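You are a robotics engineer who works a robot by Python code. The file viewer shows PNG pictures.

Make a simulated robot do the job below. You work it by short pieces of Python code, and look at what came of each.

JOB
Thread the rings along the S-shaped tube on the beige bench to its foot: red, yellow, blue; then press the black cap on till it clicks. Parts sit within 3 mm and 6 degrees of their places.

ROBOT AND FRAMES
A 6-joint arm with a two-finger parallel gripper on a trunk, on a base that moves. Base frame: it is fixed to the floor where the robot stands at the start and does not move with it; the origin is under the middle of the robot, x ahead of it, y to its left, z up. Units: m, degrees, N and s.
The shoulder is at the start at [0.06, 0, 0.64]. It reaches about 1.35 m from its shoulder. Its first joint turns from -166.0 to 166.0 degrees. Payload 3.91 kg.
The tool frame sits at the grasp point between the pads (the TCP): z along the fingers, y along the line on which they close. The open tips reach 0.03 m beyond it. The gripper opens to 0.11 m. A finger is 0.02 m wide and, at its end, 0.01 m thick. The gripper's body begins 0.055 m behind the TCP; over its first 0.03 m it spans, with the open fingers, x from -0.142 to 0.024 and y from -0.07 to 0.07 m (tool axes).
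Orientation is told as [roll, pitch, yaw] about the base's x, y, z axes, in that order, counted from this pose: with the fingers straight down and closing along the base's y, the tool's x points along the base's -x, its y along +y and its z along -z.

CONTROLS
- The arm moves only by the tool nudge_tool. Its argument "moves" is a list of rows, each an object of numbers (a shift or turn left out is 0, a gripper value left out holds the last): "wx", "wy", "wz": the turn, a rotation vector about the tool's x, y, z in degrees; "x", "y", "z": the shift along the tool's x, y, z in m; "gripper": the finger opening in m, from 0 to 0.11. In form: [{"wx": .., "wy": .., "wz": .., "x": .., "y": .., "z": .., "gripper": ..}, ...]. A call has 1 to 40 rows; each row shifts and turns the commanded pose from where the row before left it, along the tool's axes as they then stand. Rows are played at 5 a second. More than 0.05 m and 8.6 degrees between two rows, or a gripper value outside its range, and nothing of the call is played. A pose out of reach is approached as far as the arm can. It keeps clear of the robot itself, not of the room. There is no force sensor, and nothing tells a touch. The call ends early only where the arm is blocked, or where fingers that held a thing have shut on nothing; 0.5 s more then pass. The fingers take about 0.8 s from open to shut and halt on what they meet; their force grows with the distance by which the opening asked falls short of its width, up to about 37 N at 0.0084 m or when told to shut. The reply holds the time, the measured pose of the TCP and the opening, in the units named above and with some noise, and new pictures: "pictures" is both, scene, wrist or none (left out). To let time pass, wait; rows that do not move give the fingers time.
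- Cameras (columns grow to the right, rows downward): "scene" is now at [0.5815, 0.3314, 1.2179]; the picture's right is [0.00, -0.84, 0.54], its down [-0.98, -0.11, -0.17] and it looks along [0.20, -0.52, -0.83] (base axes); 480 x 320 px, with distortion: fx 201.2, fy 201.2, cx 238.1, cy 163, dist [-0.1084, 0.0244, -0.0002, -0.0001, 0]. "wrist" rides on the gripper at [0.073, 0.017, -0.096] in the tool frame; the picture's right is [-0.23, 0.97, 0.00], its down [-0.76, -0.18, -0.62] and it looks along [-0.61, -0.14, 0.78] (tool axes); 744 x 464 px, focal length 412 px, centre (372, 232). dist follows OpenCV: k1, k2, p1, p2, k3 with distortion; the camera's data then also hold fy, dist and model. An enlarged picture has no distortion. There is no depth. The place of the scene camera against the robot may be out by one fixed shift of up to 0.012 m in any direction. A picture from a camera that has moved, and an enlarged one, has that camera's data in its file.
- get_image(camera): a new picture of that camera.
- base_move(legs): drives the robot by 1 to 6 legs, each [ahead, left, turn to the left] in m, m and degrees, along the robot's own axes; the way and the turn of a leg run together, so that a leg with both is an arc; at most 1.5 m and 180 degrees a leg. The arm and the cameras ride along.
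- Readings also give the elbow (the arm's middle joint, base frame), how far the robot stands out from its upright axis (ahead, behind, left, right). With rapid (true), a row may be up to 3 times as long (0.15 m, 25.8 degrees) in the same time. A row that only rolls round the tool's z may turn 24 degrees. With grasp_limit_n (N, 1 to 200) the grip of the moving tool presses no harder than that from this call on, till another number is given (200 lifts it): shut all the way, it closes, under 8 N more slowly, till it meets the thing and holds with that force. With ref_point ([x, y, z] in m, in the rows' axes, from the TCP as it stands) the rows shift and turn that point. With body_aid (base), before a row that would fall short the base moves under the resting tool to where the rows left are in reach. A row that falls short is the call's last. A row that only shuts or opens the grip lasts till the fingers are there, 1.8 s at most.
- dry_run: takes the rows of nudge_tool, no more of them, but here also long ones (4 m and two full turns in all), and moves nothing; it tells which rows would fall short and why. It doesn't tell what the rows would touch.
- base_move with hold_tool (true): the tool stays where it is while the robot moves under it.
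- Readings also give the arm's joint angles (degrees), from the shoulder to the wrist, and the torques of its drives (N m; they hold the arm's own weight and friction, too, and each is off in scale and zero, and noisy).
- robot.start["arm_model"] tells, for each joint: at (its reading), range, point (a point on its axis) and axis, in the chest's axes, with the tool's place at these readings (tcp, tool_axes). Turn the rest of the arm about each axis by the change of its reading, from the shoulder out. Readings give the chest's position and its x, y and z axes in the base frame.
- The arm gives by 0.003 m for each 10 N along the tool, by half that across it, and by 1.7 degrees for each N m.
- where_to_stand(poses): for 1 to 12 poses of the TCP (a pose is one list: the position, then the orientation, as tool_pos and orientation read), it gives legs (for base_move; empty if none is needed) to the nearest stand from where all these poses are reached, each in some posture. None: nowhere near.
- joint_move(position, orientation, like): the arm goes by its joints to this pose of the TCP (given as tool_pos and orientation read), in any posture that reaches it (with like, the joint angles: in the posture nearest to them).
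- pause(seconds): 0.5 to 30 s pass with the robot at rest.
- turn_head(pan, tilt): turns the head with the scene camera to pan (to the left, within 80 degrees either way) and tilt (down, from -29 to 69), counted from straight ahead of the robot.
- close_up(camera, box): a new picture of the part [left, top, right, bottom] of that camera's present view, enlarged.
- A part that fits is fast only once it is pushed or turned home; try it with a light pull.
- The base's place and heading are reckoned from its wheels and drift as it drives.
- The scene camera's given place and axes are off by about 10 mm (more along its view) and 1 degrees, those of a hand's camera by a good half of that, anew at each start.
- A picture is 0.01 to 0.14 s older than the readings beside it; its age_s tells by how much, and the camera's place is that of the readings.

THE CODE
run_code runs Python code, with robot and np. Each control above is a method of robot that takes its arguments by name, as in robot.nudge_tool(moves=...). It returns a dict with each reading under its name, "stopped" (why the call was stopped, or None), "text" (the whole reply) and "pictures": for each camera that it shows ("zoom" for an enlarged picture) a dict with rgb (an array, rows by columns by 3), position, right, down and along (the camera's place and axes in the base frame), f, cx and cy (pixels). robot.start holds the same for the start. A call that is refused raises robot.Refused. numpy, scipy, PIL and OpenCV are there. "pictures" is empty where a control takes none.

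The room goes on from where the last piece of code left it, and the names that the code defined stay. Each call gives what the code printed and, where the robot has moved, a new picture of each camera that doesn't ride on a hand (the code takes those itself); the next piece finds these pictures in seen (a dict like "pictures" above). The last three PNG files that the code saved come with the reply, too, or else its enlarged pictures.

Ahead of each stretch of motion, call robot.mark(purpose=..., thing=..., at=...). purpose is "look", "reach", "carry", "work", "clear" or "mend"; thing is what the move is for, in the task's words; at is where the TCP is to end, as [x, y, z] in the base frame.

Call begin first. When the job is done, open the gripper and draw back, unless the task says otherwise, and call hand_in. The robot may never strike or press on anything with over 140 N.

Request:
begin()

```text
The code runs in /workdir/runs/start0.
time_s: 0.0
tool_pos: [0.4478, 0.3893, 1.1811]
orientation: [0.0, 0.0, 0.0]
grip_width: 0.1098
joint angles: [-45.2, -2.6, 0.0, 81.2, 0.1, 101.2, 45.2]
joint torques: [-0.58, -20.87, 0.35, -14.94, -0.38, -0.05, 0.12]
elbow: [0.0741, 0.0109, 1.2336]
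robot x, y, heading: [0.001, 0.0012, -0.0]
stands out: [0.591, 0.305, 0.46, 0.305]
chest position: [0.061, 0.0005, 0.6387]
chest axes: [[1.0, 0.0, -0.0022], [0.0, 1.0, -0.0013], [0.0022, 0.0013, 1.0]]
head pan, tilt: [-32.5, -11.8]
at 0 s; pictures: scene
```

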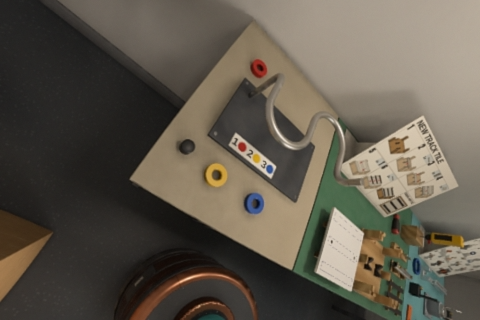

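```python
import json
s=robot.start
for k,v in s.items():
    if k!='pictures': print(k, v)
for k,p in s['pictures'].items():
    print(k,{a:(b if a!='rgb' else b.shape) for a,b in p.items()})
from PIL import Image
r=robot.get_image(camera='wrist')
print(r['text'])
for k,p in r['pictures'].items():
    print(k,{a:(b if a!='rgb' else b.shape) for a,b in p.items()})
Image.fromarray(r['pictures']['wrist']['rgb']).save('w0.png')
W0=r['pictures']['wrist']
S0=s['pictures']['scene']
Image.fromarray(S0['rgb']).resize((1440,960),Image.LANCZOS).save('s0.png')
```

```text
stopped None
text time_s: 0.0
tool_pos: [0.4478, 0.3893, 1.1811]
orientation: [0.0, 0.0, 0.0]
grip_width: 0.1098
joint angles: [-45.2, -2.6, 0.0, 81.2, 0.1, 101.2, 45.2]
joint torques: [-0.58, -20.87, 0.35, -14.94, -0.38, -0.05, 0.12]
elbow: [0.0741, 0.0109, 1.2336]
robot x, y, heading: [0.001, 0.0012, -0.0]
stands out: [0.591, 0.305, 0.46, 0.305]
chest position: [0.061, 0.0005, 0.6387]
chest axes: [[1.0, 0.0, -0.0022], [0.0, 1.0, -0.0013], [0.0022, 0.0013, 1.0]]
head pan, tilt: [-32.5, -11.8]
time_s 0.0
tool_pos [0.4478, 0.3893, 1.1811]
orientation [0.0, 0.0, 0.0]
grip_width 0.1098
joint angles [-45.2, -2.6, 0.0, 81.2, 0.1, 101.2, 45.2]
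joint torques [-0.58, -20.87, 0.35, -14.94, -0.38, -0.05, 0.12]
elbow [0.0741, 0.0109, 1.2336]
robot x, y, heading [0.001, 0.0012, -0.0]
stands out [0.591, 0.305, 0.46, 0.305]
chest position [0.061, 0.0005, 0.6387]
chest axes [[1.0, 0.0, -0.0022], [0.0, 1.0, -0.0013], [0.0022, 0.0013, 1.0]]
head pan, tilt [-32.5, -11.8]
arm_model {'at': [-45.2, -2.58, 0.0, 81.18, 0.14, 101.24, 45.23], 'range': [[-164.0, 164.0], [-84.0, 118.0], [0.0, 0.0], [2.0, 147.0], [-164.0, 164.0], [-115.0, 115.0], [-172.0, 172.0]], 'point': [[-0.0011, -0.0006, -0.1493], [-0.0014, -0.0008, 0.0007], [-0.0074, -0.0067, 0.1783], [0.011, 0.0123, 0.595], [0.1254, 0.1275, 0.6753], [0.3822, 0.3863, 0.7497], [0.3824, 0.3866, 0.6797]], 'axis': [[0.0022, 0.0013, -1.0], [-0.7096, 0.7046, -0.0007], [0.0, 0.0, 0.0], [-0.7096, 0.7046, -0.0007], [0.6903, 0.6954, 0.2], [-0.71, 0.7042, 0.0017], [0.0024, 0.0048, -1.0]], 'slides': [False, False, False, False, False, False, False], 'tcp': [0.3827, 0.3873, 0.5447], 'tool_axes': [[-1.0, -0.0001, -0.0024], [-0.0001, 1.0, 0.0048], [0.0024, 0.0048, -1.0]]}
scene {'position': array([0.5815, 0.3314, 1.2179]), 'right': array([ 0.0012, -0.8447,  0.5352]), 'down': array([-0.9792, -0.1096, -0.1709]), 'along': array([ 0.203 , -0.5239, -0.8272]), 'f': 201.2, 'cx': 238.1, 'cy': 163.0, 'fy': 201.2, 'dist': array([-1.084e-01,  2.440e-02, -2.000e-04, -1.000e-04,  0.000e+00]), 'model': 'radial', 'age_s': 0.03, 'rgb': (320, 480, 3)}
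wrist {'position': array([0.3767, 0.4072, 1.277 ]), 'right': array([0.2264, 0.9741, 0.0012]), 'down': array([ 0.7634, -0.1782,  0.6209]), 'along': array([ 0.605 , -0.1396, -0.7838]), 'f': 411.9, 'cx': 372.0, 'cy': 232.0, 'age_s': 0.03, 'rgb': (464, 744, 3)}
taken
wrist {'position': array([0.3767, 0.4072, 1.277 ]), 'right': array([0.2264, 0.9741, 0.0012]), 'down': array([ 0.7634, -0.1782,  0.6209]), 'along': array([ 0.605 , -0.1396, -0.7838]), 'f': 411.9, 'cx': 372.0, 'cy': 232.0, 'age_s': 0.03, 'rgb': (464, 744, 3)}
at 0 s; pictures: w0.png, s0.png
```

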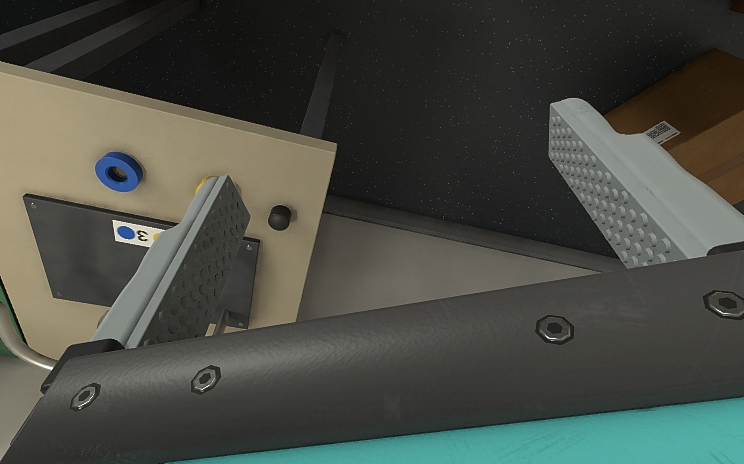

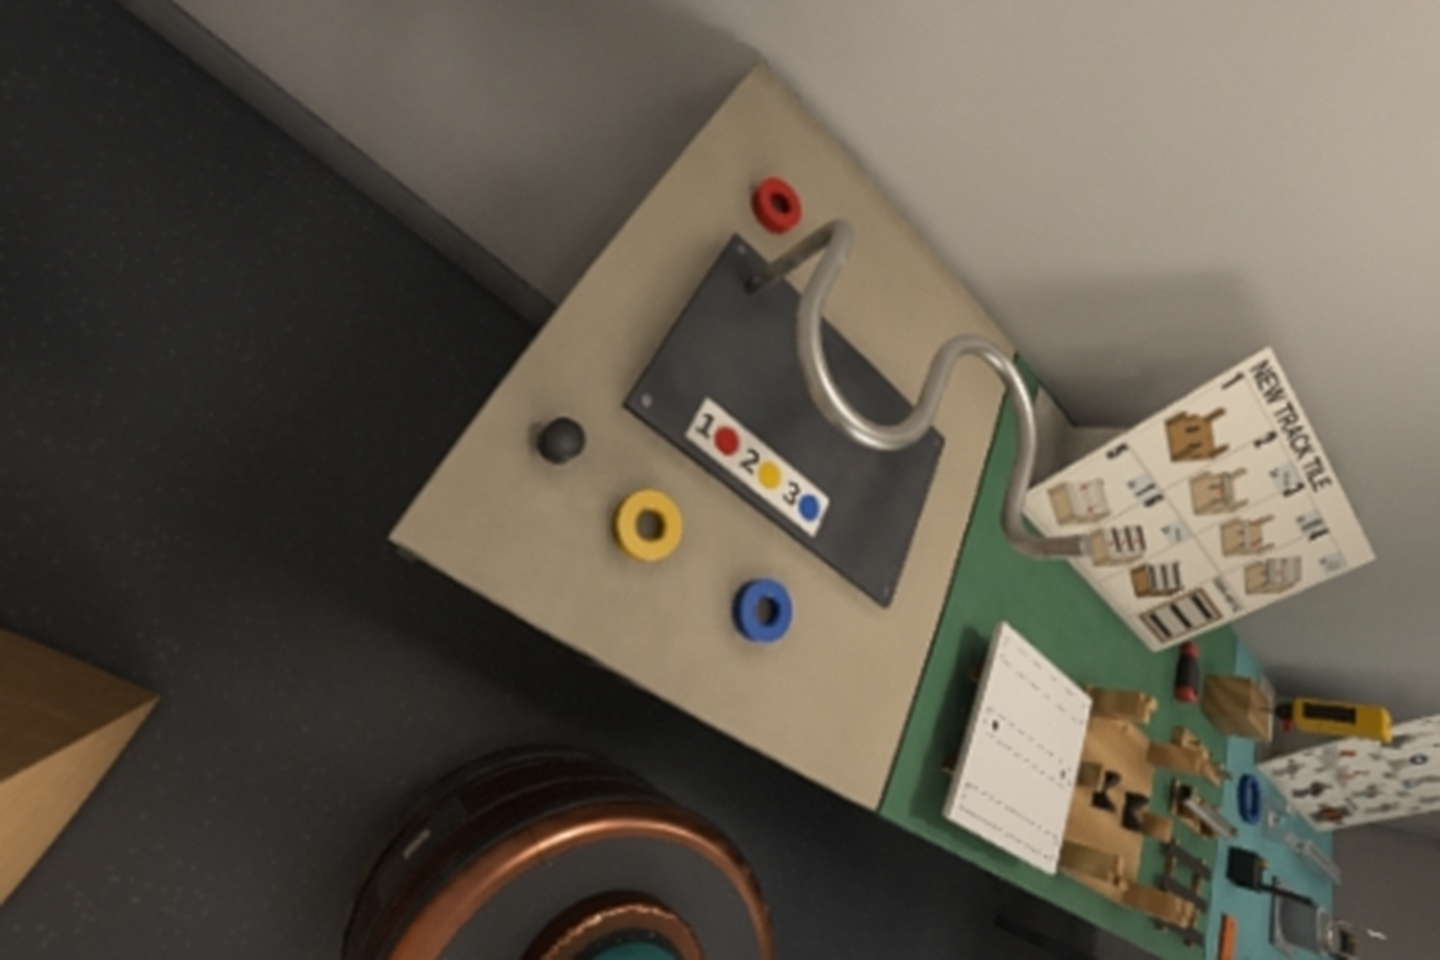

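```python
def cu(cam,box,name=None):
    r=robot.close_up(camera=cam,box=list(map(float,box)))
    p=r['pictures']['zoom']
    if name: Image.fromarray(p['rgb']).save(name)
    return p
def info(p): print({a:(b if a!='rgb' else b.shape) for a,b in p.items()})
Z1=cu('scene',[225,50,345,170],'z1.png'); info(Z1)
Z2=cu('scene',[290,100,400,210],'z2.png'); info(Z2)
Z3=cu('scene',[165,120,285,230],'z3.png'); info(Z3)
```

```text
{'position': array([0.5815, 0.3314, 1.2179]), 'right': array([ 0.0012, -0.8447,  0.5352]), 'down': array([-0.9792, -0.1096, -0.1709]), 'along': array([ 0.203 , -0.5239, -0.8272]), 'f': 504.2, 'cx': 114.1, 'cy': 301.7, 'age_s': 0.03, 'rgb': (320, 480, 3)}
{'position': array([0.5815, 0.3314, 1.2179]), 'right': array([ 0.0012, -0.8447,  0.5352]), 'down': array([-0.9792, -0.1096, -0.1709]), 'along': array([ 0.203 , -0.5239, -0.8272]), 'f': 541.6, 'cx': -66.3, 'cy': 183.4, 'age_s': 0.03, 'rgb': (320, 480, 3)}
{'position': array([0.5815, 0.3314, 1.2179]), 'right': array([ 0.0012, -0.8447,  0.5352]), 'down': array([-0.9792, -0.1096, -0.1709]), 'along': array([ 0.203 , -0.5239, -0.8272]), 'f': 571.6, 'cx': 278.6, 'cy': 124.4, 'age_s': 0.03, 'rgb': (320, 480, 3)}
at 0 s; pictures: z1.png, z2.png, z3.png
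```

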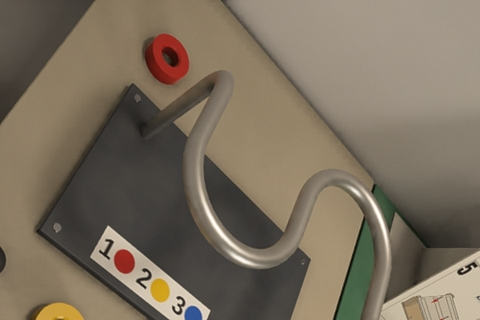

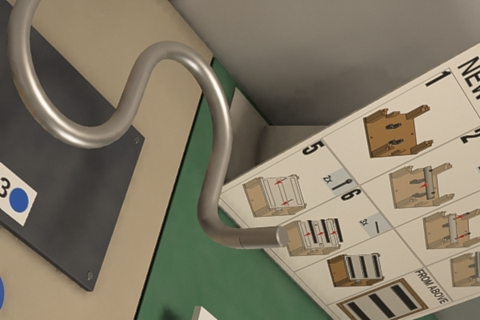

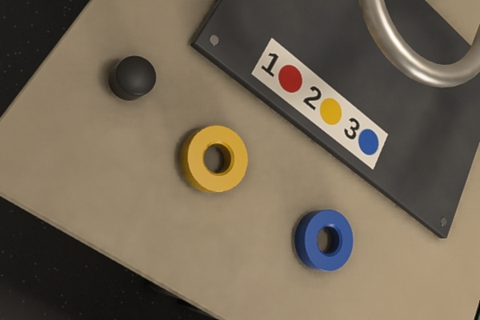

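```python
import cv2, time
def proj(cam,P):
    P=np.atleast_2d(P)-cam['position']
    x=P@cam['right'];y=P@cam['down'];z=P@cam['along']
    x=x/z;y=y/z
    if 'dist' in cam and cam['dist'] is not None:
        k1,k2,p1,p2,k3=cam['dist'];r2=x*x+y*y
        g=1+k1*r2+k2*r2*r2+k3*r2**3
        x,y=x*g+2*p1*x*y+p2*(r2+2*x*x),y*g+p1*(r2+2*y*y)+2*p2*x*y
    return np.stack([cam['f']*x+cam['cx'],cam.get('fy',cam['f'])*y+cam['cy']],-1)
def ray(cam,uv):
    uv=np.atleast_2d(np.array(uv,float))
    if 'dist' in cam:
        K=np.array([[cam['f'],0,cam['cx']],[0,cam['fy'],cam['cy']],[0,0,1]])
        xy=cv2.undistortPointsIter(uv.reshape(-1,1,2),K,np.array(cam['dist']),None,None,(3,50,1e-9)).reshape(-1,2)
    else: xy=(uv-[cam['cx'],cam['cy']])/cam['f']
    d=xy[:,:1]*cam['right']+xy[:,1:]*cam['down']+cam['along']
    return d/np.linalg.norm(d,axis=1,keepdims=True)
def onz(cam,uv,z):
    d=ray(cam,uv); return cam['position']+d*((z-cam['position'][2])/d[:,2:3])
def mosaic(camn,box,tw=78,th=52,f=None,ov=0.88):
    tiles=[]
    xs=np.linspace(box[0],box[2]-tw,max(1,int(np.ceil((box[2]-box[0]-tw)/(tw*ov)))+1))
    ys=np.linspace(box[1],box[3]-th,max(1,int(np.ceil((box[3]-box[1]-th)/(th*ov)))+1))
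    for y in ys:
        for x in xs: tiles.append(cu(camn,[x,y,x+tw,y+th]))
    if f is None: f=1207.
    ex=[]
    for t in tiles:
        h,w=t['rgb'].shape[:2]
        ex.append([(0-t['cx'])/t['f'],(0-t['cy'])/t['f'],(w-t['cx'])/t['f'],(h-t['cy'])/t['f']])
    ex=np.array(ex);x0,y0=ex[:,:2].min(0);x1,y1=ex[:,2:].max(0)
    W=int((x1-x0)*f);H=int((y1-y0)*f)
    M={k:tiles[0][k] for k in ['position','right','down','along']};M.update(f=f,cx=-x0*f,cy=-y0*f)
    acc=np.zeros((H,W,3),np.float32);wt=np.zeros((H,W),np.float32)
    for t in tiles:
        s=f/t['f'];A=np.array([[s,0,M['cx']-s*t['cx']],[0,s,M['cy']-s*t['cy']]])
        h,w=t['rgb'].shape[:2]
        m=np.outer(np.minimum(np.arange(h),np.arange(h)[::-1]).clip(0,15),np.minimum(np.arange(w),np.arange(w)[::-1]).clip(0,15)).astype(np.float32)
        m=cv2.warpAffine(m,A,(W,H))
        acc+=cv2.warpAffine(t['rgb'].astype(np.float32),A,(W,H),flags=cv2.INTER_CUBIC,borderMode=cv2.BORDER_REPLICATE)*m[...,None];wt+=m
    M['rgb']=(acc/np.maximum(wt,1e-6)[...,None]).clip(0,255).astype(np.uint8)
    M['poses']=[t['position'] for t in tiles]
    return M
t0=time.time()
M0=mosaic('scene',[120,15,400,280])
print(time.time()-t0,M0['rgb'].shape,M0['cx'],M0['cy'], np.std(M0['poses'],0))
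Image.fromarray(M0['rgb']).save('m0.png')
```

```text
11.927233695983887 (1769, 1898, 3) 796.8290043290043 993.6971358927483 [0.00000000e+00 1.66533454e-16 0.00000000e+00]
at 0 s; pictures: m0.png
```

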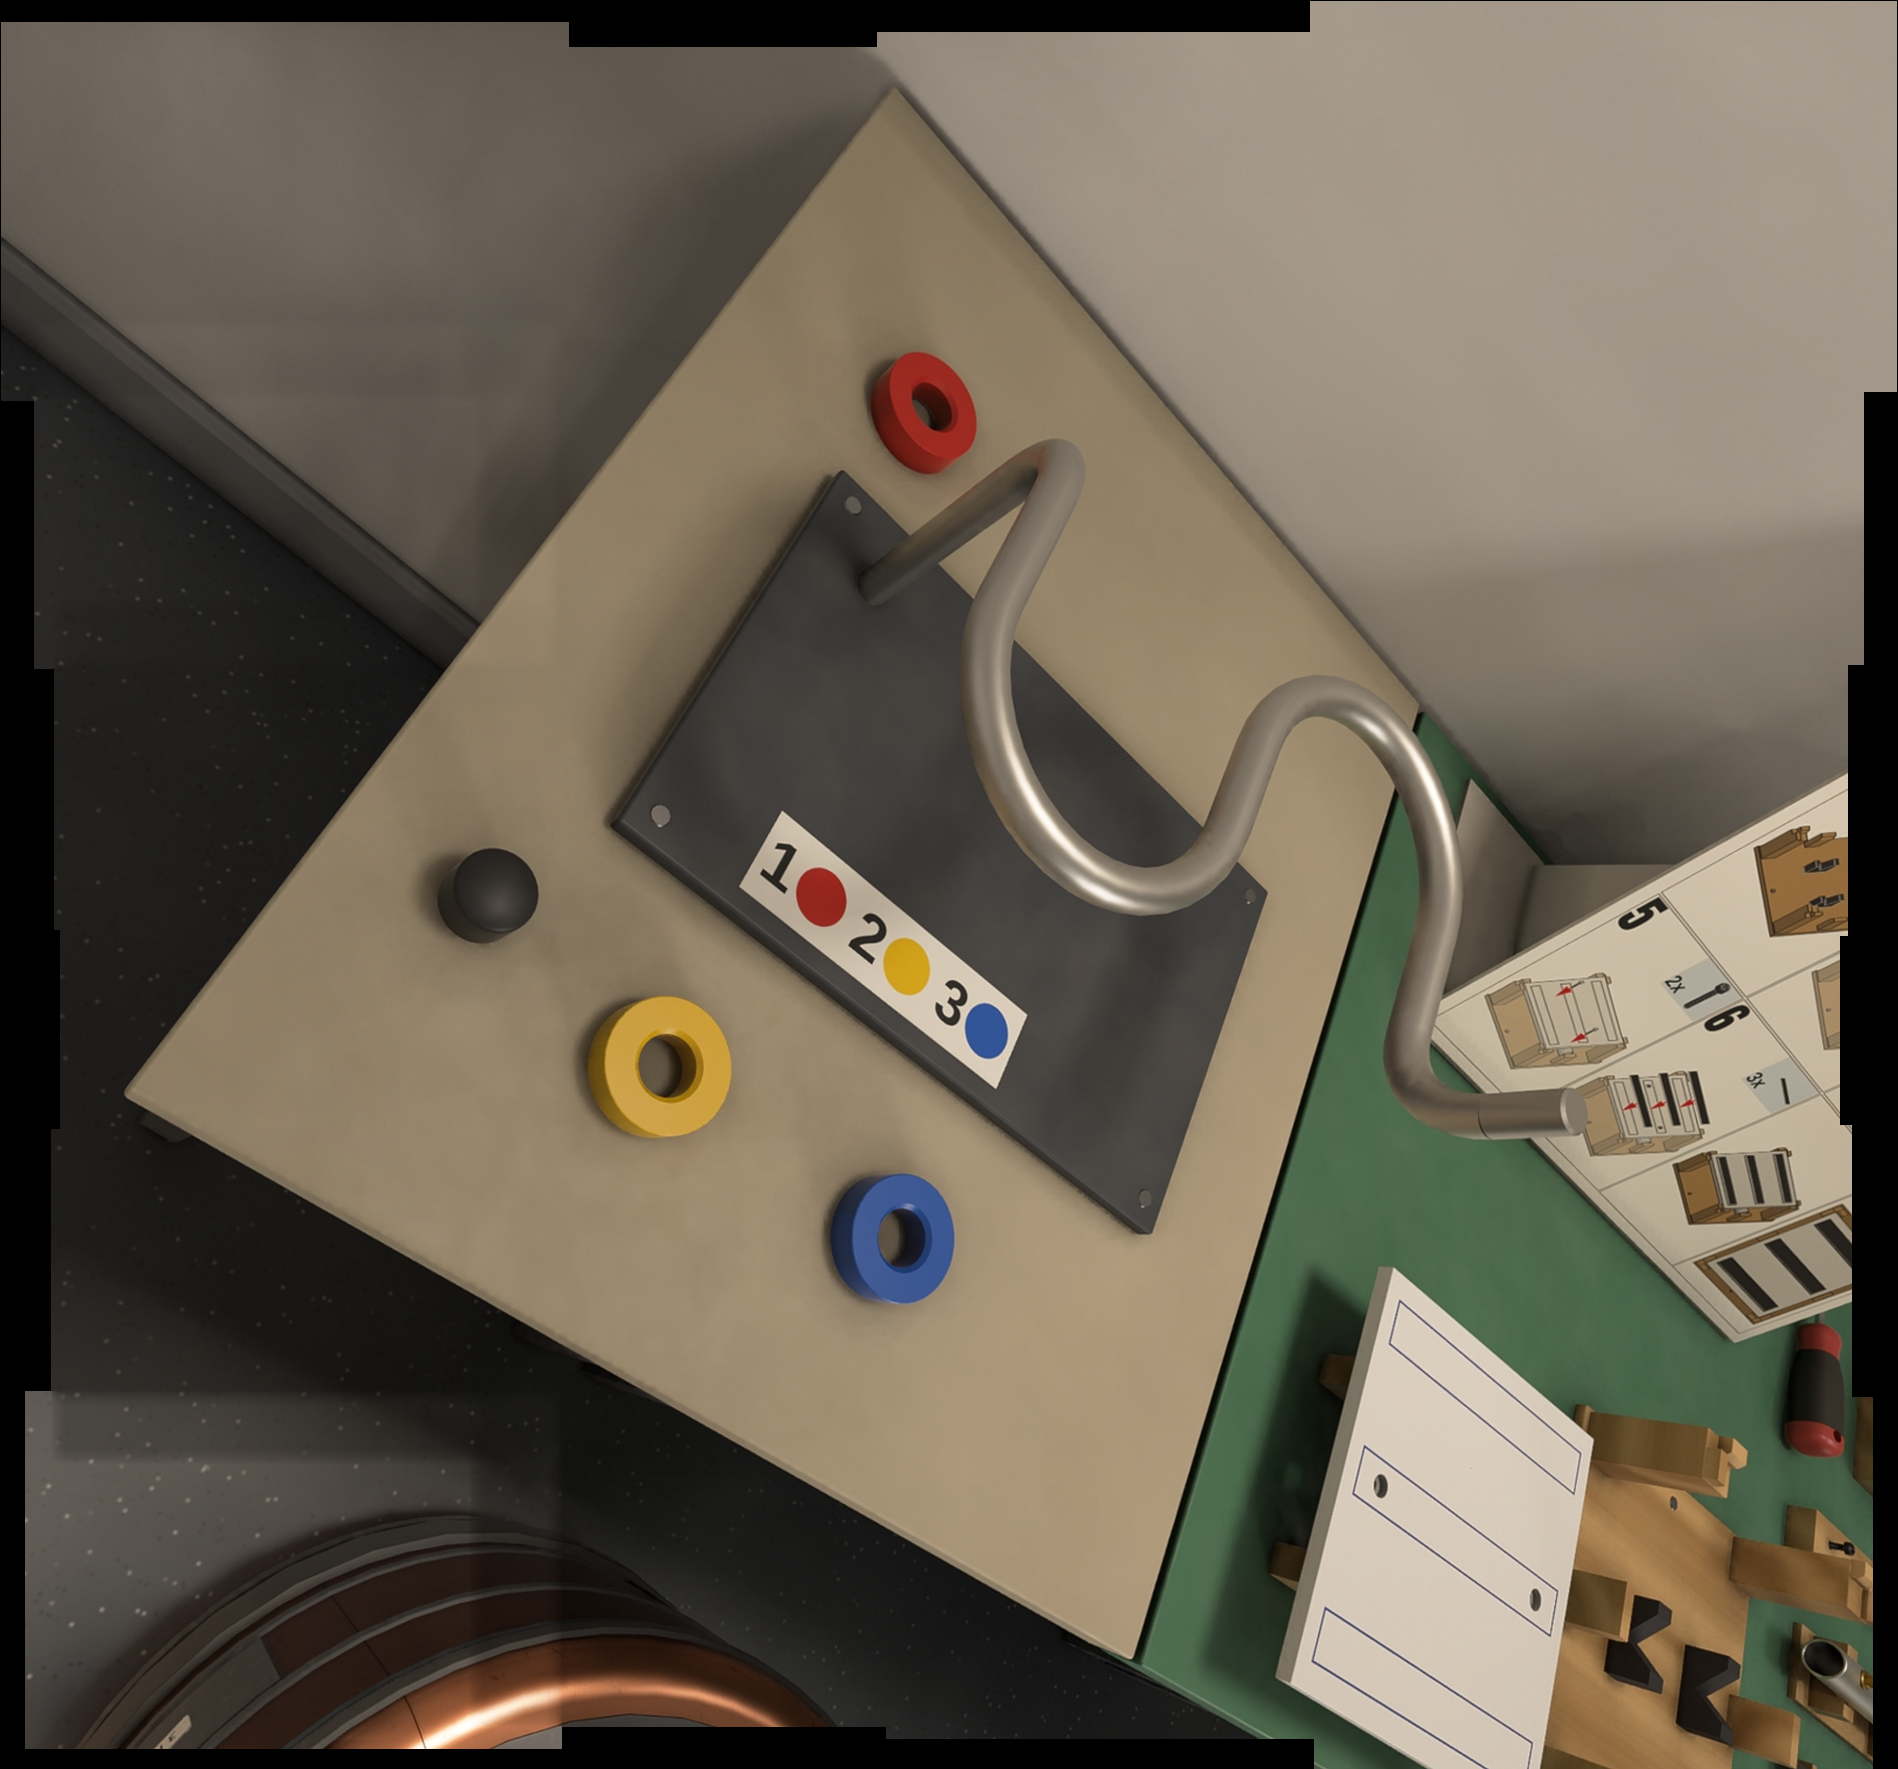

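```python
MW0=mosaic('wrist',[0,50,360,400],tw=186,th=116,f=1648.)
print(MW0['rgb'].shape,MW0['cx'],MW0['cy'], np.std(MW0['poses'],0))
Image.fromarray(MW0['rgb']).save('mw0.png')
```

```text
(1400, 1440, 3) 1488.3612527312455 728.1767419276523 [0.00000000e+00 0.00000000e+00 2.22044605e-16]
at 0 s; pictures: mw0.png
```

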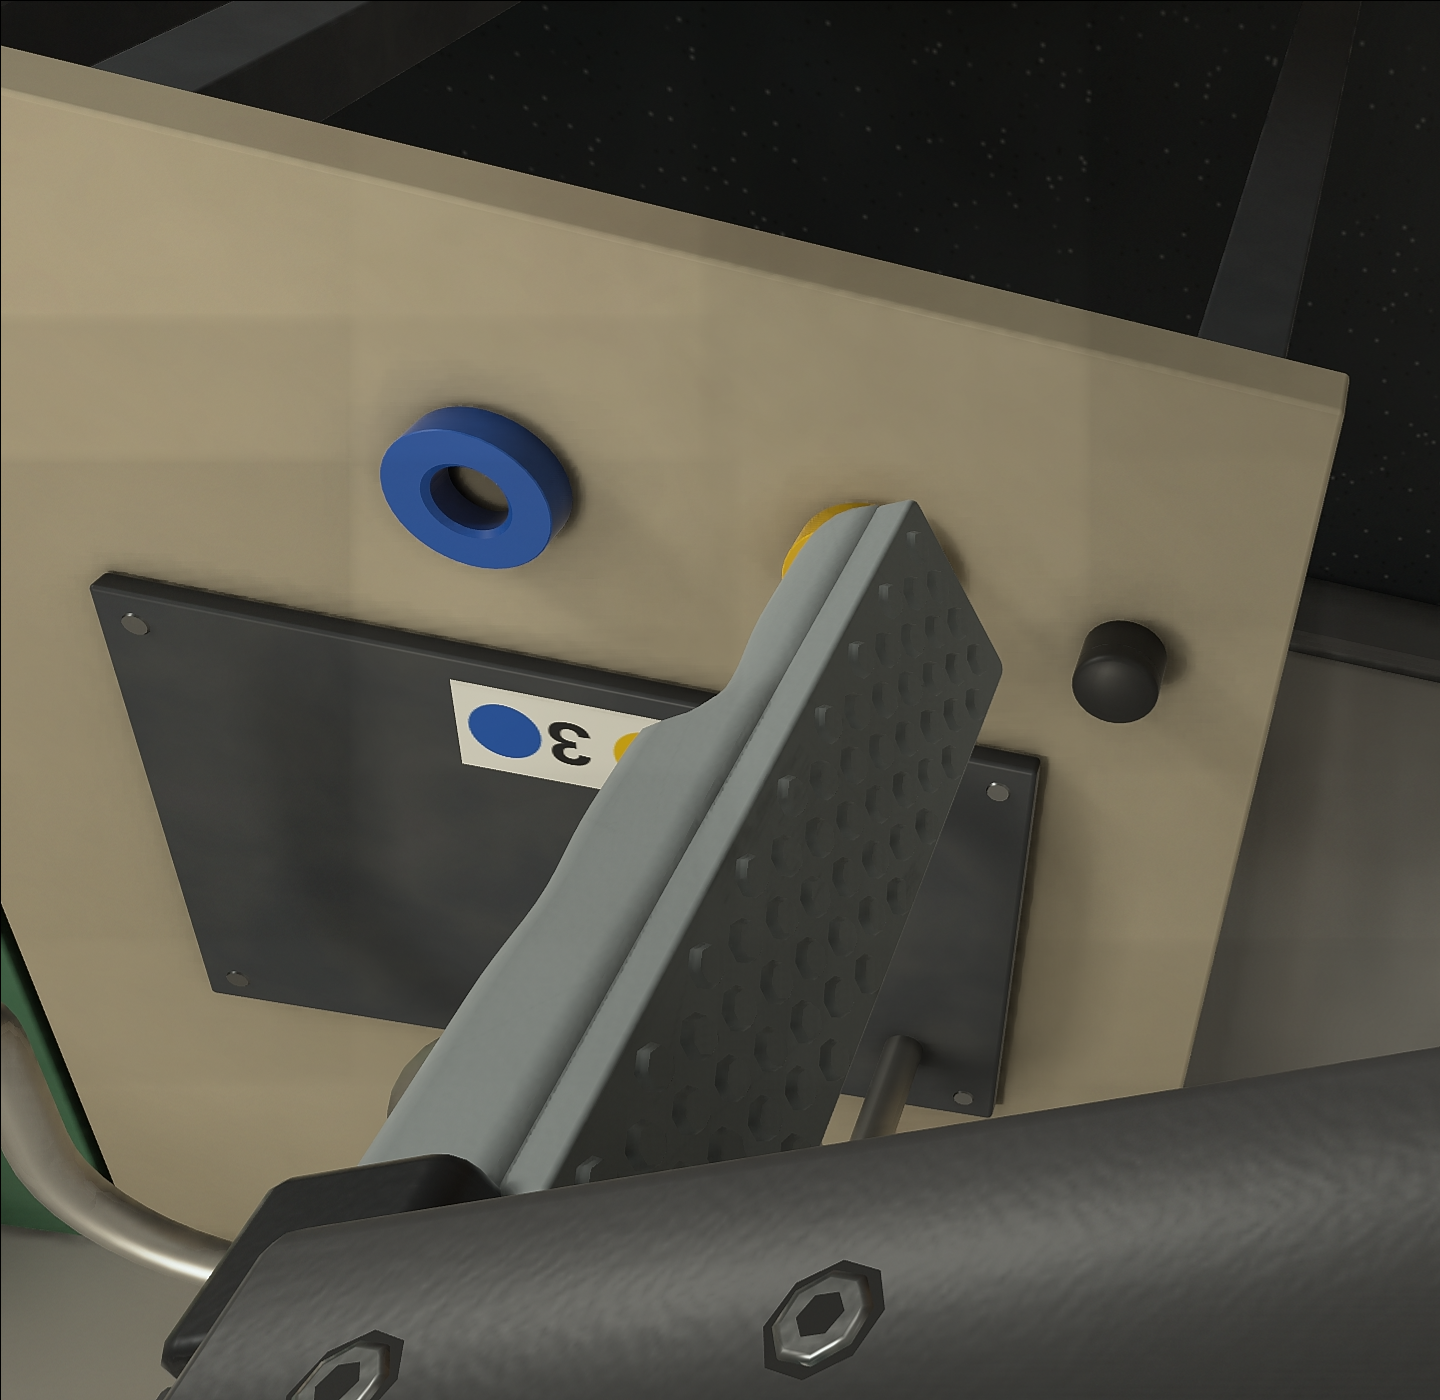

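```python
np.set_printoptions(precision=4,suppress=True,linewidth=160)
def tri(obs):
    A=np.zeros((3,3));b=np.zeros(3);L=[]
    for cam,uv in obs:
        d=ray(cam,uv)[0];Pm=np.eye(3)-np.outer(d,d);A+=Pm;b+=Pm@cam['position'];L.append((Pm,cam['position']))
    X=np.linalg.solve(A,b)
    return X,[round(float(np.linalg.norm(Pm@(X-c))),4) for Pm,c in L]
pm={'A':(853,505),'B':(660,815),'C':(1145,1198),'D':(1250,896),'blue':(904,1238),'bluedot':(986,1031),'lab1':(997,1088),'lab2':(1027,1015),'corner':(126,1093)}
pw={'A':(963,1098),'B':(997,791),'C':(134,623),'D':(237,978),'blue':(466,499),'bluedot':(504,731),'lab1':(450,680),'lab2':(462,764),'corner':(1343,415)}
for k in pm: print(k,*tri([(M0,pm[k]),(MW0,pw[k])]))
```

```text
A [ 0.9964 -0.0259  0.71  ] [0.0018, 0.0018]
B [0.7707 0.1053 0.7482] [0.0017, 0.0017]
C [ 0.6055 -0.1682  0.7691] [0.0021, 0.0021]
D [ 0.788  -0.2746  0.7647] [0.0058, 0.0058]
blue [ 0.5841 -0.0086  0.7728] [0.0004, 0.0004]
bluedot [ 0.6867 -0.0688  0.762 ] [0.0012, 0.0012]
lab1 [ 0.6578 -0.0719  0.765 ] [0.0014, 0.0014]
lab2 [ 0.6973 -0.0947  0.7637] [0.0018, 0.0018]
corner [0.6284 0.3022 0.7643] [0.0043, 0.0043]
at 0 s; pictures: none, as the robot has not moved
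```

```python
from scipy.optimize import least_squares
from scipy.spatial.transform import Rotation as Rot
def corr(cam,e):
    R=np.stack([cam['right'],cam['down'],cam['along']],1)
    U,_,Vt=np.linalg.svd(R);R=U@Vt
    R2=R@Rot.from_rotvec(e[3:6]).as_matrix()
    c=dict(cam);c['position']=cam['position']+R@e[:3];c['right'],c['down'],c['along']=R2.T
    return c
def crop(M,uv,r=40,s=6):
    u,v=map(int,uv);im=cv2.copyMakeBorder(M['rgb'],r,r,r,r,cv2.BORDER_CONSTANT)[v:v+2*r,u:u+2*r]
    return cv2.resize(im,None,fx=s,fy=s,interpolation=cv2.INTER_CUBIC)
def res0(x):
    cs=corr(M0,x[:6]);cw=corr(MW0,x[6:12]);cx,cy,z,th,a,b,zb=x[12:19]
    u=np.array([np.cos(th),np.sin(th),0]);v=np.array([-np.sin(th),np.cos(th),0]);c=np.array([cx,cy,z])
    P={'A':c+a*u+b*v,'B':c-a*u+b*v,'C':c-a*u-b*v,'D':c+a*u-b*v}
    r=[]
    for k in P: r+=list(proj(cs,P[k])[0]-pm[k])+list(proj(cw,P[k])[0]-pw[k])
    for k,zz in [('bluedot',z),('lab1',z),('lab2',z),('blue',x[19]),('corner',zb)]:
        r+=list((proj(cw,onz(cs,pm[k],zz))[0]-pw[k])/(4 if k=='corner' else 1.5))
    q=onz(cs,[(126,1093),(895,87),(1420,708),(1133,1658)],zb)
    r+=list((q[0]+q[2]-q[1]-q[3])[:2]/0.003)+[(np.linalg.norm(q[0]-q[2])-np.linalg.norm(q[1]-q[3]))/0.003]
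    r+=list(x[:3]/0.009)+list(x[3:6]/0.012)+list(x[6:9]/0.004)+list(x[9:12]/0.007)+[(z-zb-0.009)/0.003]
    return np.array(r)
x0=np.r_[np.zeros(12),0.78,-0.09,0.76,-0.53,0.11,0.16,0.75,0.77]
so=least_squares(res0,x0,x_scale=0.01);x=so.x
print(x,so.cost);print(so.fun)
print(np.sqrt(np.diag(np.linalg.inv(so.jac.T@so.jac))))
cs=corr(M0,x[:6]);zb=x[18]
print('bench',onz(cs,[(126,1093),(895,87),(1420,708),(1133,1658)],zb))
for k,uv,dz in [('red',(934,406),.016),('yel',(668,1066),.016),('blue',(904,1238),.016),('cap',(479,902),0),('foot',(877,586),.008)]: print(k,onz(cs,uv,zb+dz))
print('yelD',np.linalg.norm(np.diff(onz(cs,[(668,996),(668,1136)],zb+.016),axis=0)),np.linalg.norm(np.diff(onz(cs,[(668,1034),(668,1098)],zb+.014),axis=0)))
```

```text
[ 0.0048  0.0046  0.0044 -0.0234 -0.0168 -0.0167  0.0015  0.0005 -0.      0.0001  0.      0.0005  0.7396 -0.0351  0.8069 -0.4933  0.0922  0.1474  0.7993
  0.8105] 8.379609800638484
[-0.3006 -0.2077 -0.2558 -0.3144  0.2289  0.6973  0.3731  0.8774 -0.1987  0.8538  0.0498  0.4925 -0.0887 -0.0035 -0.0164  0.2591  0.7622 -0.427  -0.9382
 -0.1131 -0.0417 -1.1843  0.1016 -0.0496 -0.252  -0.5293 -0.8497  0.1261  0.947   0.5355  0.5137  0.4884 -1.9533 -1.398  -1.3897  0.3716  0.1329 -0.0105
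  0.0146  0.0048  0.0734 -0.4709]
[0.0042 0.0074 0.0063 0.0044 0.0023 0.0054 0.0037 0.0038 0.0039 0.0032 0.0041 0.0049 0.0152 0.0194 0.0207 0.0063 0.0041 0.0065 0.0209 0.0205]
bench [[ 0.6097  0.307   0.7993]
 [ 1.1336  0.024   0.7993]
 [ 0.9073 -0.3956  0.7993]
 [ 0.3859 -0.113   0.7993]]
red [[0.9505 0.0118 0.8153]]
yel [[0.6305 0.1348 0.8153]]
blue [[0.5694 0.027  0.8153]]
cap [[0.6852 0.204  0.7993]]
foot [[0.8551 0.0377 0.8073]]
yelD 0.05157110073828354 0.02369145246712036
at 0 s; pictures: none, as the robot has not moved
```

```python
from scipy.interpolate import splprep,splev
from scipy.ndimage import map_coordinates, gaussian_filter1d, gaussian_filter
def trace(M,pts,hw,step=8,win=7):
    pts=np.array(pts,float);hw=np.array(hw,float)*np.ones(len(pts))
    tck,u=splprep(pts.T,s=0,k=min(3,len(pts)-1))
    uu=np.linspace(0,1,4000);c=np.array(splev(uu,tck)).T
    sl=np.r_[0,np.cumsum(np.linalg.norm(np.diff(c,axis=0),axis=1))]
    us=np.interp(np.arange(0,sl[-1],step),sl,uu)
    c=np.array(splev(us,tck)).T;t=np.array(splev(us,tck,der=1)).T;t/=np.linalg.norm(t,axis=1,keepdims=True)
    n=np.stack([-t[:,1],t[:,0]],1);h=np.interp(us,u,hw)
    out=[]
    for sg in(-1,1):
        e,g=edgefind(M,c+sg*n*h[:,None],n*sg,win);out.append((e,g))
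    return out
def edgefind(M,p,n,win,along=3):
    if 'fl' not in M: M['fl']=M['rgb'].astype(np.float32)
    im=M['fl'];t=np.stack([n[:,1],-n[:,0]],1)
    o=np.arange(-win-3,win+3.01,0.25);a=np.arange(-along,along+1)
    q=p[:,None,None,:]+o[None,:,None,None]*n[:,None,None,:]+a[None,None,:,None]*t[:,None,None,:]
    v=np.stack([map_coordinates(im[...,k],[q[...,1],q[...,0]],order=1,mode='nearest').mean(2) for k in range(3)],-1)
    g=gaussian_filter1d(v,3.5,axis=1,order=1)*4
    gm=g.mean(-1,keepdims=True);G=np.sqrt((gm[...,0]**2)+4*((g-gm)**2).sum(-1))
    G[:,np.abs(o)>win]=0
    i=G.argmax(1);k=np.arange(len(p));gs=G[k,i]
    a_,b_,c_=G[k,i-1],G[k,i],G[k,np.minimum(i+1,len(o)-1)]
    gs=np.where((a_==0)|(c_==0),0,gs)
    d=o[i]+0.25*np.clip(0.5*(a_-c_)/(a_-2*b_+c_-1e-9),-1,1)
    return p+n*d[:,None],gs
cl=[(885,580),(940,538),(1000,491),(1035,466)]
cl2=[(1061,480),(1040,527),(1010,583),(990,635),(986,690),(997,755),(1030,820),(1080,868),(1140,891),(1195,875),(1230,830),(1252,770),(1280,716),(1320,695),(1372,714),(1415,768),(1438,840),(1440,920),(1420,1000),(1406,1055),(1425,1098),(1480,1114),(1550,1113)]
E1=trace(M0,cl,[19,20,21,21]);E2=trace(M0,cl2,[23,23,24,24,24,25,25,25,25,24,23,22,21,21,20,20,20,21,21,22,23,23,24])
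vis=M0['rgb'].copy()
for E in(E1,E2):
    for e,g in E:
        for p_,g_ in zip(e,g): cv2.circle(vis,tuple(np.round(p_).astype(int)),2,(255,0,0) if g_>3 else (0,0,255),-1)
Image.fromarray(vis[400:1200,800:1650]).resize((1275,1200)).save('v.png')
def depthpts(E,cam,D):
    a=ray(cam,E[0][0]);b=ray(cam,E[1][0]);ang=np.arccos((a*b).sum(1));m=a+b;m/=np.linalg.norm(m,axis=1,keepdims=True)
    return cam['position']+m*(D/2/np.sin(ang/2))[:,None]
print(depthpts(E1,cs,0.016)[::2]);print(depthpts(E2,cs,0.016)[::4])
```

```text
[[ 0.8495  0.0446  0.8224]
 [ 0.8503  0.0439  0.8307]
 [ 0.8513  0.0428  0.8384]
 [ 0.8494  0.0447  0.8498]
 [ 0.8541  0.0401  0.8523]
 [ 0.8541  0.0401  0.8609]
 [ 0.8542  0.0401  0.869 ]
 [ 0.8544  0.0399  0.8768]
 [ 0.8533  0.0411  0.886 ]
 [ 0.8546  0.0398  0.8921]
 [ 0.8594  0.0351  0.8941]
 [ 0.9246 -0.0297  0.8296]]
[[ 0.8253  0.0576  0.9433]
 [ 0.8106  0.0659  0.9453]
 [ 0.802   0.0679  0.9404]
 [ 0.7902  0.0739  0.9396]
 [ 0.7768  0.082   0.9413]
 [ 0.7652  0.0867  0.9408]
 [ 0.7539  0.0888  0.9404]
 [ 0.7432  0.0887  0.94  ]
 [ 0.7326  0.0875  0.9405]
 [ 0.7233  0.0839  0.94  ]
 [ 0.7436  0.0268  0.8785]
 [ 0.7338  0.0189  0.8781]
 [ 0.7217  0.0163  0.8859]
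 [ 0.6927  0.0575  0.9417]
 [ 0.688   0.0473  0.9429]
 [ 0.7035 -0.0101  0.9018]
 [ 0.688   0.0174  0.9413]
 [ 0.6924  0.005   0.9438]
 [ 0.7025 -0.0107  0.9417]
 [ 0.7137 -0.0191  0.9425]
 [ 0.726  -0.0262  0.9425]
 [ 0.7397 -0.0349  0.9411]
 [ 0.7521 -0.0402  0.9426]
 [ 0.7658 -0.05    0.9428]
 [ 0.7767 -0.0648  0.9443]
 [ 0.7804 -0.0811  0.9468]
 [ 0.7812 -0.1024  0.9445]
 [ 0.8625 -0.3064  0.8313]
 [ 0.7704 -0.1345  0.9413]
 [ 0.7796 -0.1933  0.9112]
 [ 0.7718 -0.2141  0.9032]
 [ 0.7627 -0.2337  0.8942]
 [ 0.7488 -0.2404  0.891 ]
 [ 0.7089 -0.1536  0.941 ]
 [ 0.6943 -0.1457  0.9423]
 [ 0.6809 -0.1394  0.9418]
 [ 0.6671 -0.1296  0.9434]
 [ 0.655  -0.1288  0.9395]
 [ 0.6408 -0.1161  0.945 ]
 [ 0.6283 -0.1087  0.9537]
 [ 0.6207 -0.1056  0.9647]
 [ 0.6166 -0.0978  0.9802]
 [ 0.6164 -0.1004  0.9898]
 [ 0.6234 -0.1625  0.9689]]
at 0 s; pictures: v.png
```

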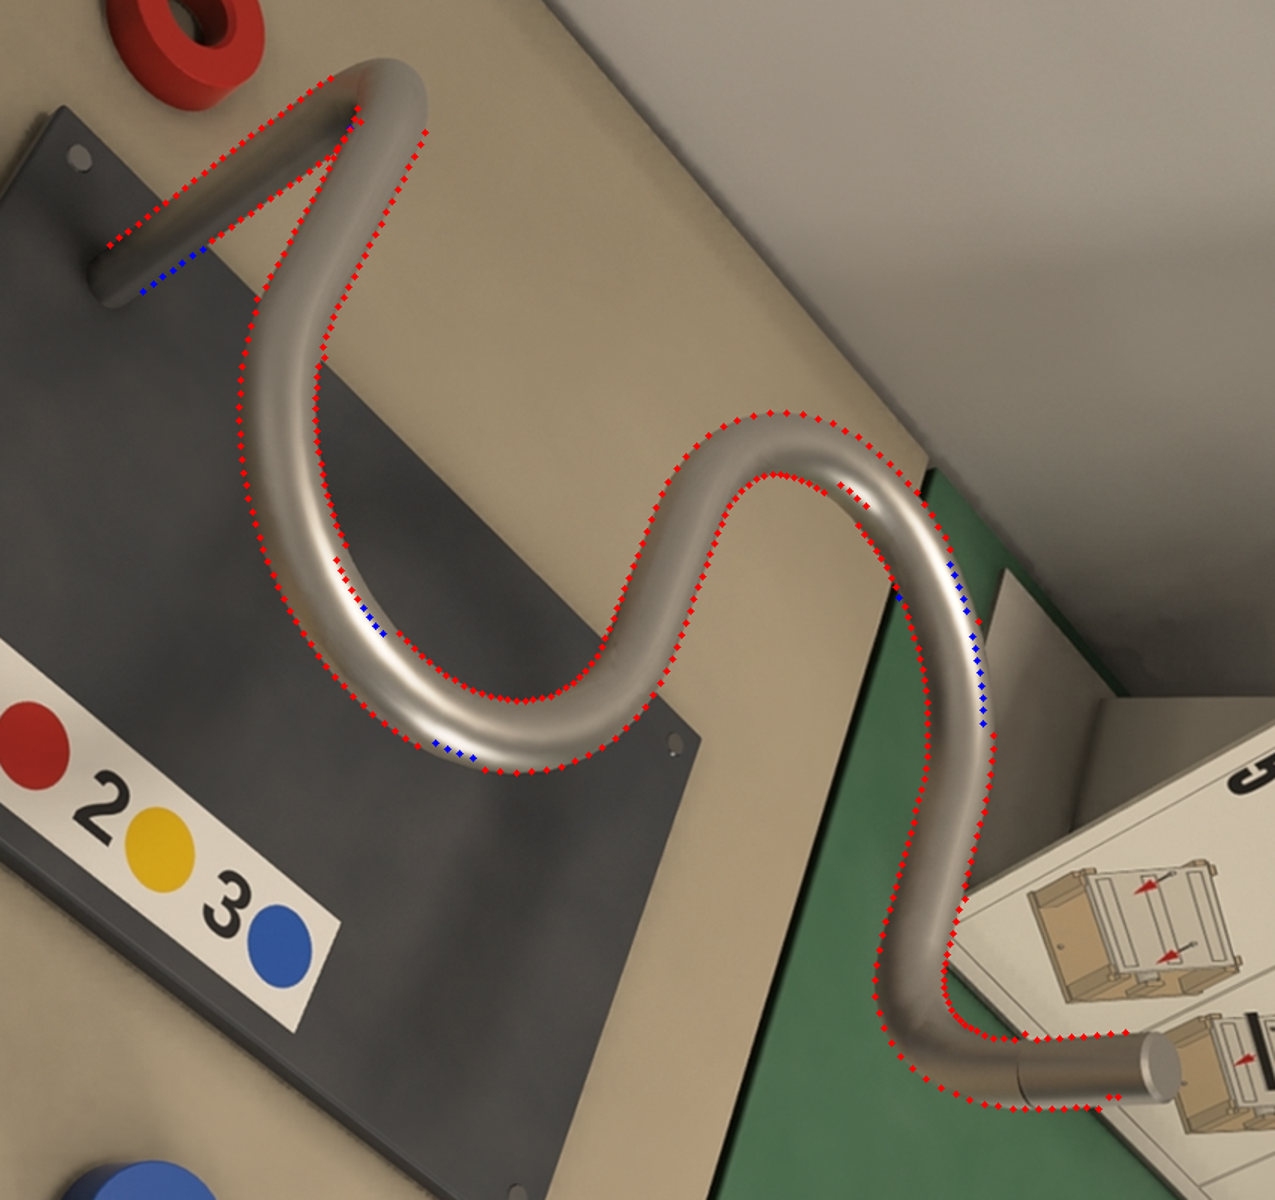

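```python
# tube params from the foot: fx,fy,z0,H,Rb1,phi,L1,R1,a1,L2,R2,a2,L3,Rb2,Lt,D
def tube_segs(p):
    fx,fy,z0,H,Rb1,phi,L1,R1,a1,L2,R2,a2,L3,Rb2,Lt,D=p
    return np.cumsum([0,H-Rb1,Rb1*np.pi/2,L1,R1*a1,L2,R2*a2,L3,Rb2*np.pi/2,Lt])
def tube(p,s):
    fx,fy,z0,H,Rb1,phi,L1,R1,a1,L2,R2,a2,L3,Rb2,Lt,D=p
    s=np.atleast_1d(np.array(s,float));K=tube_segs(p);Z=np.array([0,0,1.])
    P=np.zeros((len(s),3));T=np.zeros((len(s),3))
    c=np.array([fx,fy,z0]);t=Z.copy()
    for i in range(9):
        L=K[i+1]-K[i]
        m=((s>=K[i])|(i==0))&((s<K[i+1])|(i==8));d=np.r_[s[m]-K[i],L][:,None]
        if i%2==0: pp=c+d*t;tt=t+0*d
        else:
            R={1:Rb1,3:R1,5:R2,7:Rb2}[i]
            n={1:np.array([np.cos(phi),np.sin(phi),0]),3:np.cross(Z,t),5:-np.cross(Z,t),7:Z}[i]
            pp=c+R*np.sin(d/R)*t+R*(1-np.cos(d/R))*n;tt=np.cos(d/R)*t+np.sin(d/R)*n
        P[m]=pp[:-1];T[m]=tt[:-1];c=pp[-1];t=tt[-1]
    return P,T
def tube_res(p,cam,e,s0=None):
    d=ray(cam,e);o=cam['position']
    if s0 is None:
        ss=np.linspace(0,tube_segs(p)[-1],500);P,T=tube(p,ss);Q=P-o
        dist=np.linalg.norm(np.cross(Q[None],d[:,None]),axis=2);s0=ss[dist.argmin(1)]
    s=s0.copy()
    for it in range(3):
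        P,T=tube(p,s);Q=P-o;Qp=Q-d*(Q*d).sum(1,keepdims=True);Tp=T-d*(T*d).sum(1,keepdims=True)
        s=s-np.clip(0.8*(Qp*Tp).sum(1)/((Tp*Tp).sum(1)+0.05),-0.004,0.004)
    P,T=tube(p,s);Q=P-o;dist=np.linalg.norm(np.cross(Q,d),axis=1)
    return (dist-p[-1]/2)/(Q@cam['along'])*cam['f']
e0=np.concatenate([e[g>2] for E in(E1,E2) for e,g in E])
tp=np.array([0.855,0.038,0.807,0.135,0.04,np.radians(152),0.04,0.06,np.pi,0.04,0.06,np.pi,0.04,0.04,0.035,0.016])
def r1(p):
    K=tube_segs(p);P,_=tube(p,[0,K[-1]])
    return np.r_[tube_res(p,cs,e0),(proj(cs,P)-[(877,586),(1576,1111)]).ravel(),(p[2]-x[14])/0.0002]
so=least_squares(r1,tp,x_scale=0.01,loss='soft_l1');so=least_squares(r1,so.x,x_scale=0.01,loss='cauchy',f_scale=0.5);tp=so.x
print(tp,np.degrees(tp[[5,8,11]]),np.median(abs(so.fun)))
print(tube(tp,tube_segs(tp))[0])
```

```text
[0.8567 0.0375 0.8069 0.1314 0.0396 2.6484 0.0507 0.0607 3.1352 0.0411 0.0609 3.135  0.05   0.0408 0.028  0.0162] [151.7407 179.6365 179.6229] 0.13149659834915833
[[ 0.8567  0.0375  0.8069]
 [ 0.8567  0.0375  0.8987]
 [ 0.8219  0.0562  0.9383]
 [ 0.7772  0.0802  0.9383]
 [ 0.7194 -0.0266  0.9383]
 [ 0.7554 -0.0463  0.9383]
 [ 0.6974 -0.1535  0.9383]
 [ 0.6533 -0.1298  0.9383]
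 [ 0.6174 -0.1105  0.979 ]
 [ 0.6174 -0.1105  1.007 ]]
at 0 s; pictures: none, as the robot has not moved
```

```python
def Rtool(o): return Rot.from_euler('xyz',o,degrees=True).as_matrix()@np.diag([-1.,1,-1])
def intool(cam,r):
    R=Rtool(r['orientation']);return R.T@(cam['position']-r['tool_pos']),R.T@cam['right'],R.T@cam['down'],R.T@cam['along']
print(intool(S0,s));print(intool(W0,s))
robot.mark(purpose='look',thing='the fingers and the bench',at=list(s['tool_pos']))
r=robot.turn_head(pan=0,tilt=45);print(r['text'])
S1=r['pictures']['scene'];info(S1);print(intool(S1,r))
Image.fromarray(S1['rgb']).resize((1440,960),Image.LANCZOS).save('s1.png')
W1=robot.get_image(camera='wrist')['pictures']['wrist'];Image.fromarray(W1['rgb']).save('w1.png')
```

```text
(array([-0.1337, -0.0579, -0.0368]), array([-0.0012, -0.8447, -0.5352]), array([ 0.9792, -0.1096,  0.1709]), array([-0.203 , -0.5239,  0.8272]))
(array([ 0.0711,  0.0179, -0.0959]), array([-0.2264,  0.9741, -0.0012]), array([-0.7634, -0.1782, -0.6209]), array([-0.605 , -0.1396,  0.7838]))
time_s: 1.5
tool_pos: [0.448, 0.3893, 1.181]
orientation: [0.0, 0.1, 0.0]
grip_width: 0.1098
joint angles: [-45.2, -2.5, 0.0, 81.2, 0.1, 101.3, 45.2]
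joint torques: [-1.1, -21.3, 0.38, -15.49, -0.25, -0.18, -0.03]
elbow: [0.0741, 0.0109, 1.2336]
robot x, y, heading: [0.001, 0.0012, -0.0]
stands out: [0.559, 0.305, 0.46, 0.305]
chest position: [0.061, 0.0005, 0.6387]
chest axes: [[1.0, 0.0, -0.0022], [0.0, 1.0, -0.0013], [0.0022, 0.0013, 1.0]]
head pan, tilt: [-8.6, 30.0]
cut short: leg 1
{'position': array([0.4962, 0.3733, 1.1978]), 'right': array([ 0.0005, -0.989 ,  0.1479]), 'down': array([-0.8644,  0.0739,  0.4973]), 'along': array([-0.5028, -0.1281, -0.8549]), 'f': 201.2, 'cx': 238.1, 'cy': 163.0, 'fy': 201.2, 'dist': array([-0.1084,  0.0244, -0.0002, -0.0001,  0.    ]), 'model': 'radial', 'age_s': 0.049, 'rgb': (320, 480, 3)}
(array([-0.0482, -0.016 , -0.0169]), array([-0.0002, -0.989 , -0.1479]), array([ 0.8653,  0.0739, -0.4958]), array([ 0.5013, -0.1281,  0.8558]))
at 1 s; pictures: scene, s1.png, w1.png
```

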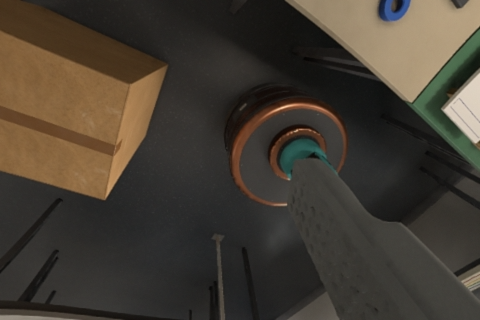

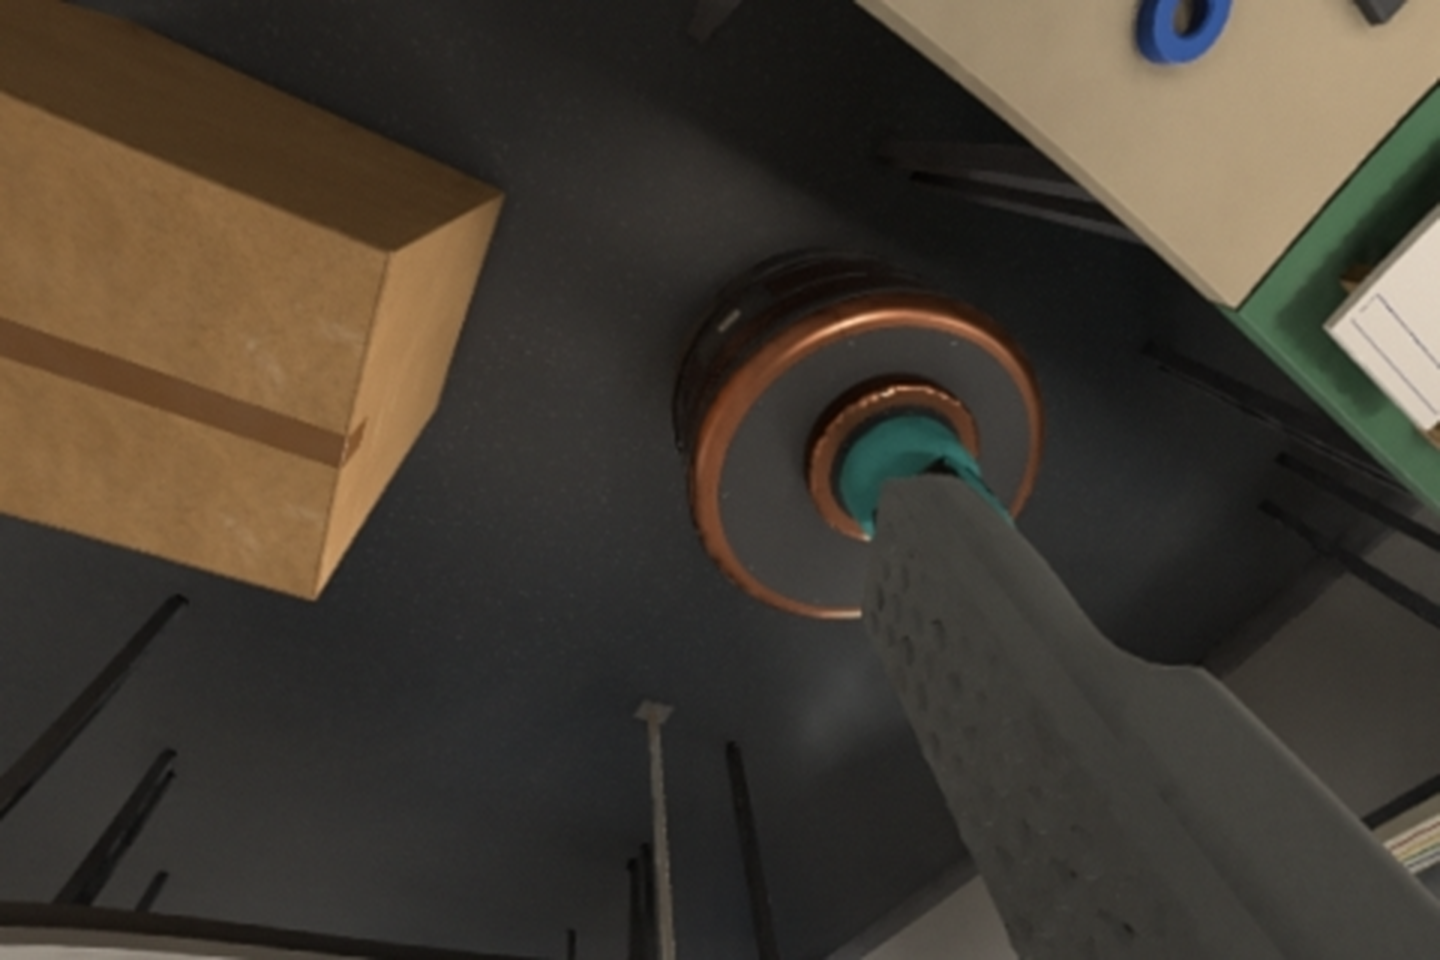

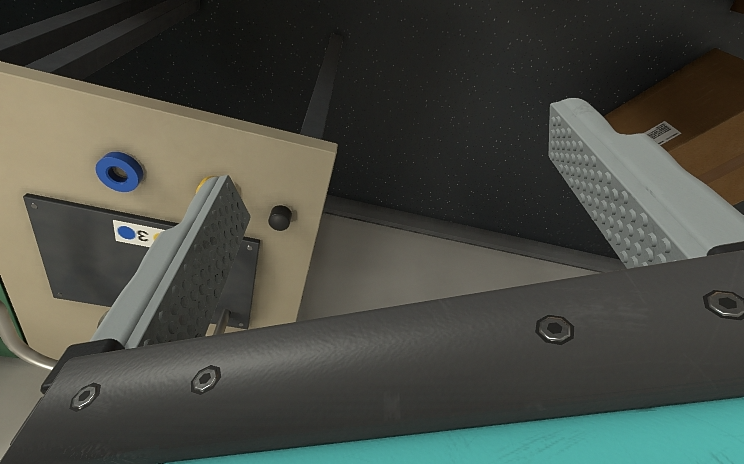

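```python
a=np.hstack([crop(M0,(662,1066),85,4),crop(M0,(893,1238),85,4)]);b=np.hstack([crop(M0,(925,412),85,4),np.clip(crop(M0,(488,895),85,4)*2.0,0,255).astype(np.uint8)])
Image.fromarray(np.vstack([a,b])).save('v.png')
def circ(c,rad,n=(0,0,1),N=72):
    n=np.array(n,float);n/=np.linalg.norm(n);a=np.cross(n,[0,1,0] if abs(n[1])<0.9 else [1,0,0]);a/=np.linalg.norm(a);b=np.cross(n,a)
    t=np.linspace(0,2*np.pi,N,endpoint=False)[:,None];return np.array(c)+rad*(np.cos(t)*a+np.sin(t)*b)
def circ_edges(M,cam,c,rad,n=(0,0,1),win=3,N=72,along=2):
    p=proj(cam,circ(c,rad,n,N));t=np.roll(p,-1,0)-np.roll(p,1,0);t/=np.linalg.norm(t,axis=1,keepdims=True)
    return edgefind(M,p,np.stack([-t[:,1],t[:,0]],1),win,along=along)
def fitcirc(M,cam,uv,z,rad,win=3):
    c=onz(cam,uv,z)[0]
    for it in range(3):
        e,g=circ_edges(M,cam,c,rad,win=win);q=onz(cam,e[g>2],z)
        so=least_squares(lambda y:np.linalg.norm(q[:,:2]-y[:2],axis=1)-y[2],[c[0],c[1],rad],loss='cauchy',f_scale=0.0002)
        c[:2]=so.x[:2];rad=so.x[2]
    return c,2*rad,np.median(abs(so.fun)),len(q)
for k,uv in [('red',(934,406)),('yel',(668,1066)),('blue',(904,1238))]:
    print(k,fitcirc(M0,cs,uv,zb+.016,.0255),fitcirc(M0,cs,uv,zb+.016,.0138,2),fitcirc(M0,cs,uv,zb+.014,.0118,2))
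```

```text
red (array([0.9512, 0.012 , 0.8153]), np.float64(0.05136073326017917), np.float64(6.752959148832033e-05), 71) (array([0.9517, 0.0117, 0.8153]), np.float64(0.02748048530853086), np.float64(6.249015945724093e-05), 58) (array([0.9517, 0.0117, 0.8133]), np.float64(0.023370018313414447), np.float64(3.925553456694906e-05), 72)
yel (array([0.6308, 0.1343, 0.8153]), np.float64(0.05140737455074248), np.float64(5.7101201281516134e-05), 71) (array([0.631 , 0.1342, 0.8153]), np.float64(0.0276703740610674), np.float64(1.553029974696047e-05), 52) (array([0.631 , 0.1342, 0.8133]), np.float64(0.023602145169117624), np.float64(1.4643059645286054e-05), 72)
blue (array([0.5695, 0.027 , 0.8153]), np.float64(0.051394823340408326), np.float64(3.119593614970759e-05), 71) (array([0.5695, 0.0264, 0.8153]), np.float64(0.02712228826610128), np.float64(8.942174581070151e-05), 58) (array([0.5695, 0.0267, 0.8133]), np.float64(0.023599639208689387), np.float64(2.1960621360198225e-05), 72)
at 1 s; pictures: v.png
```

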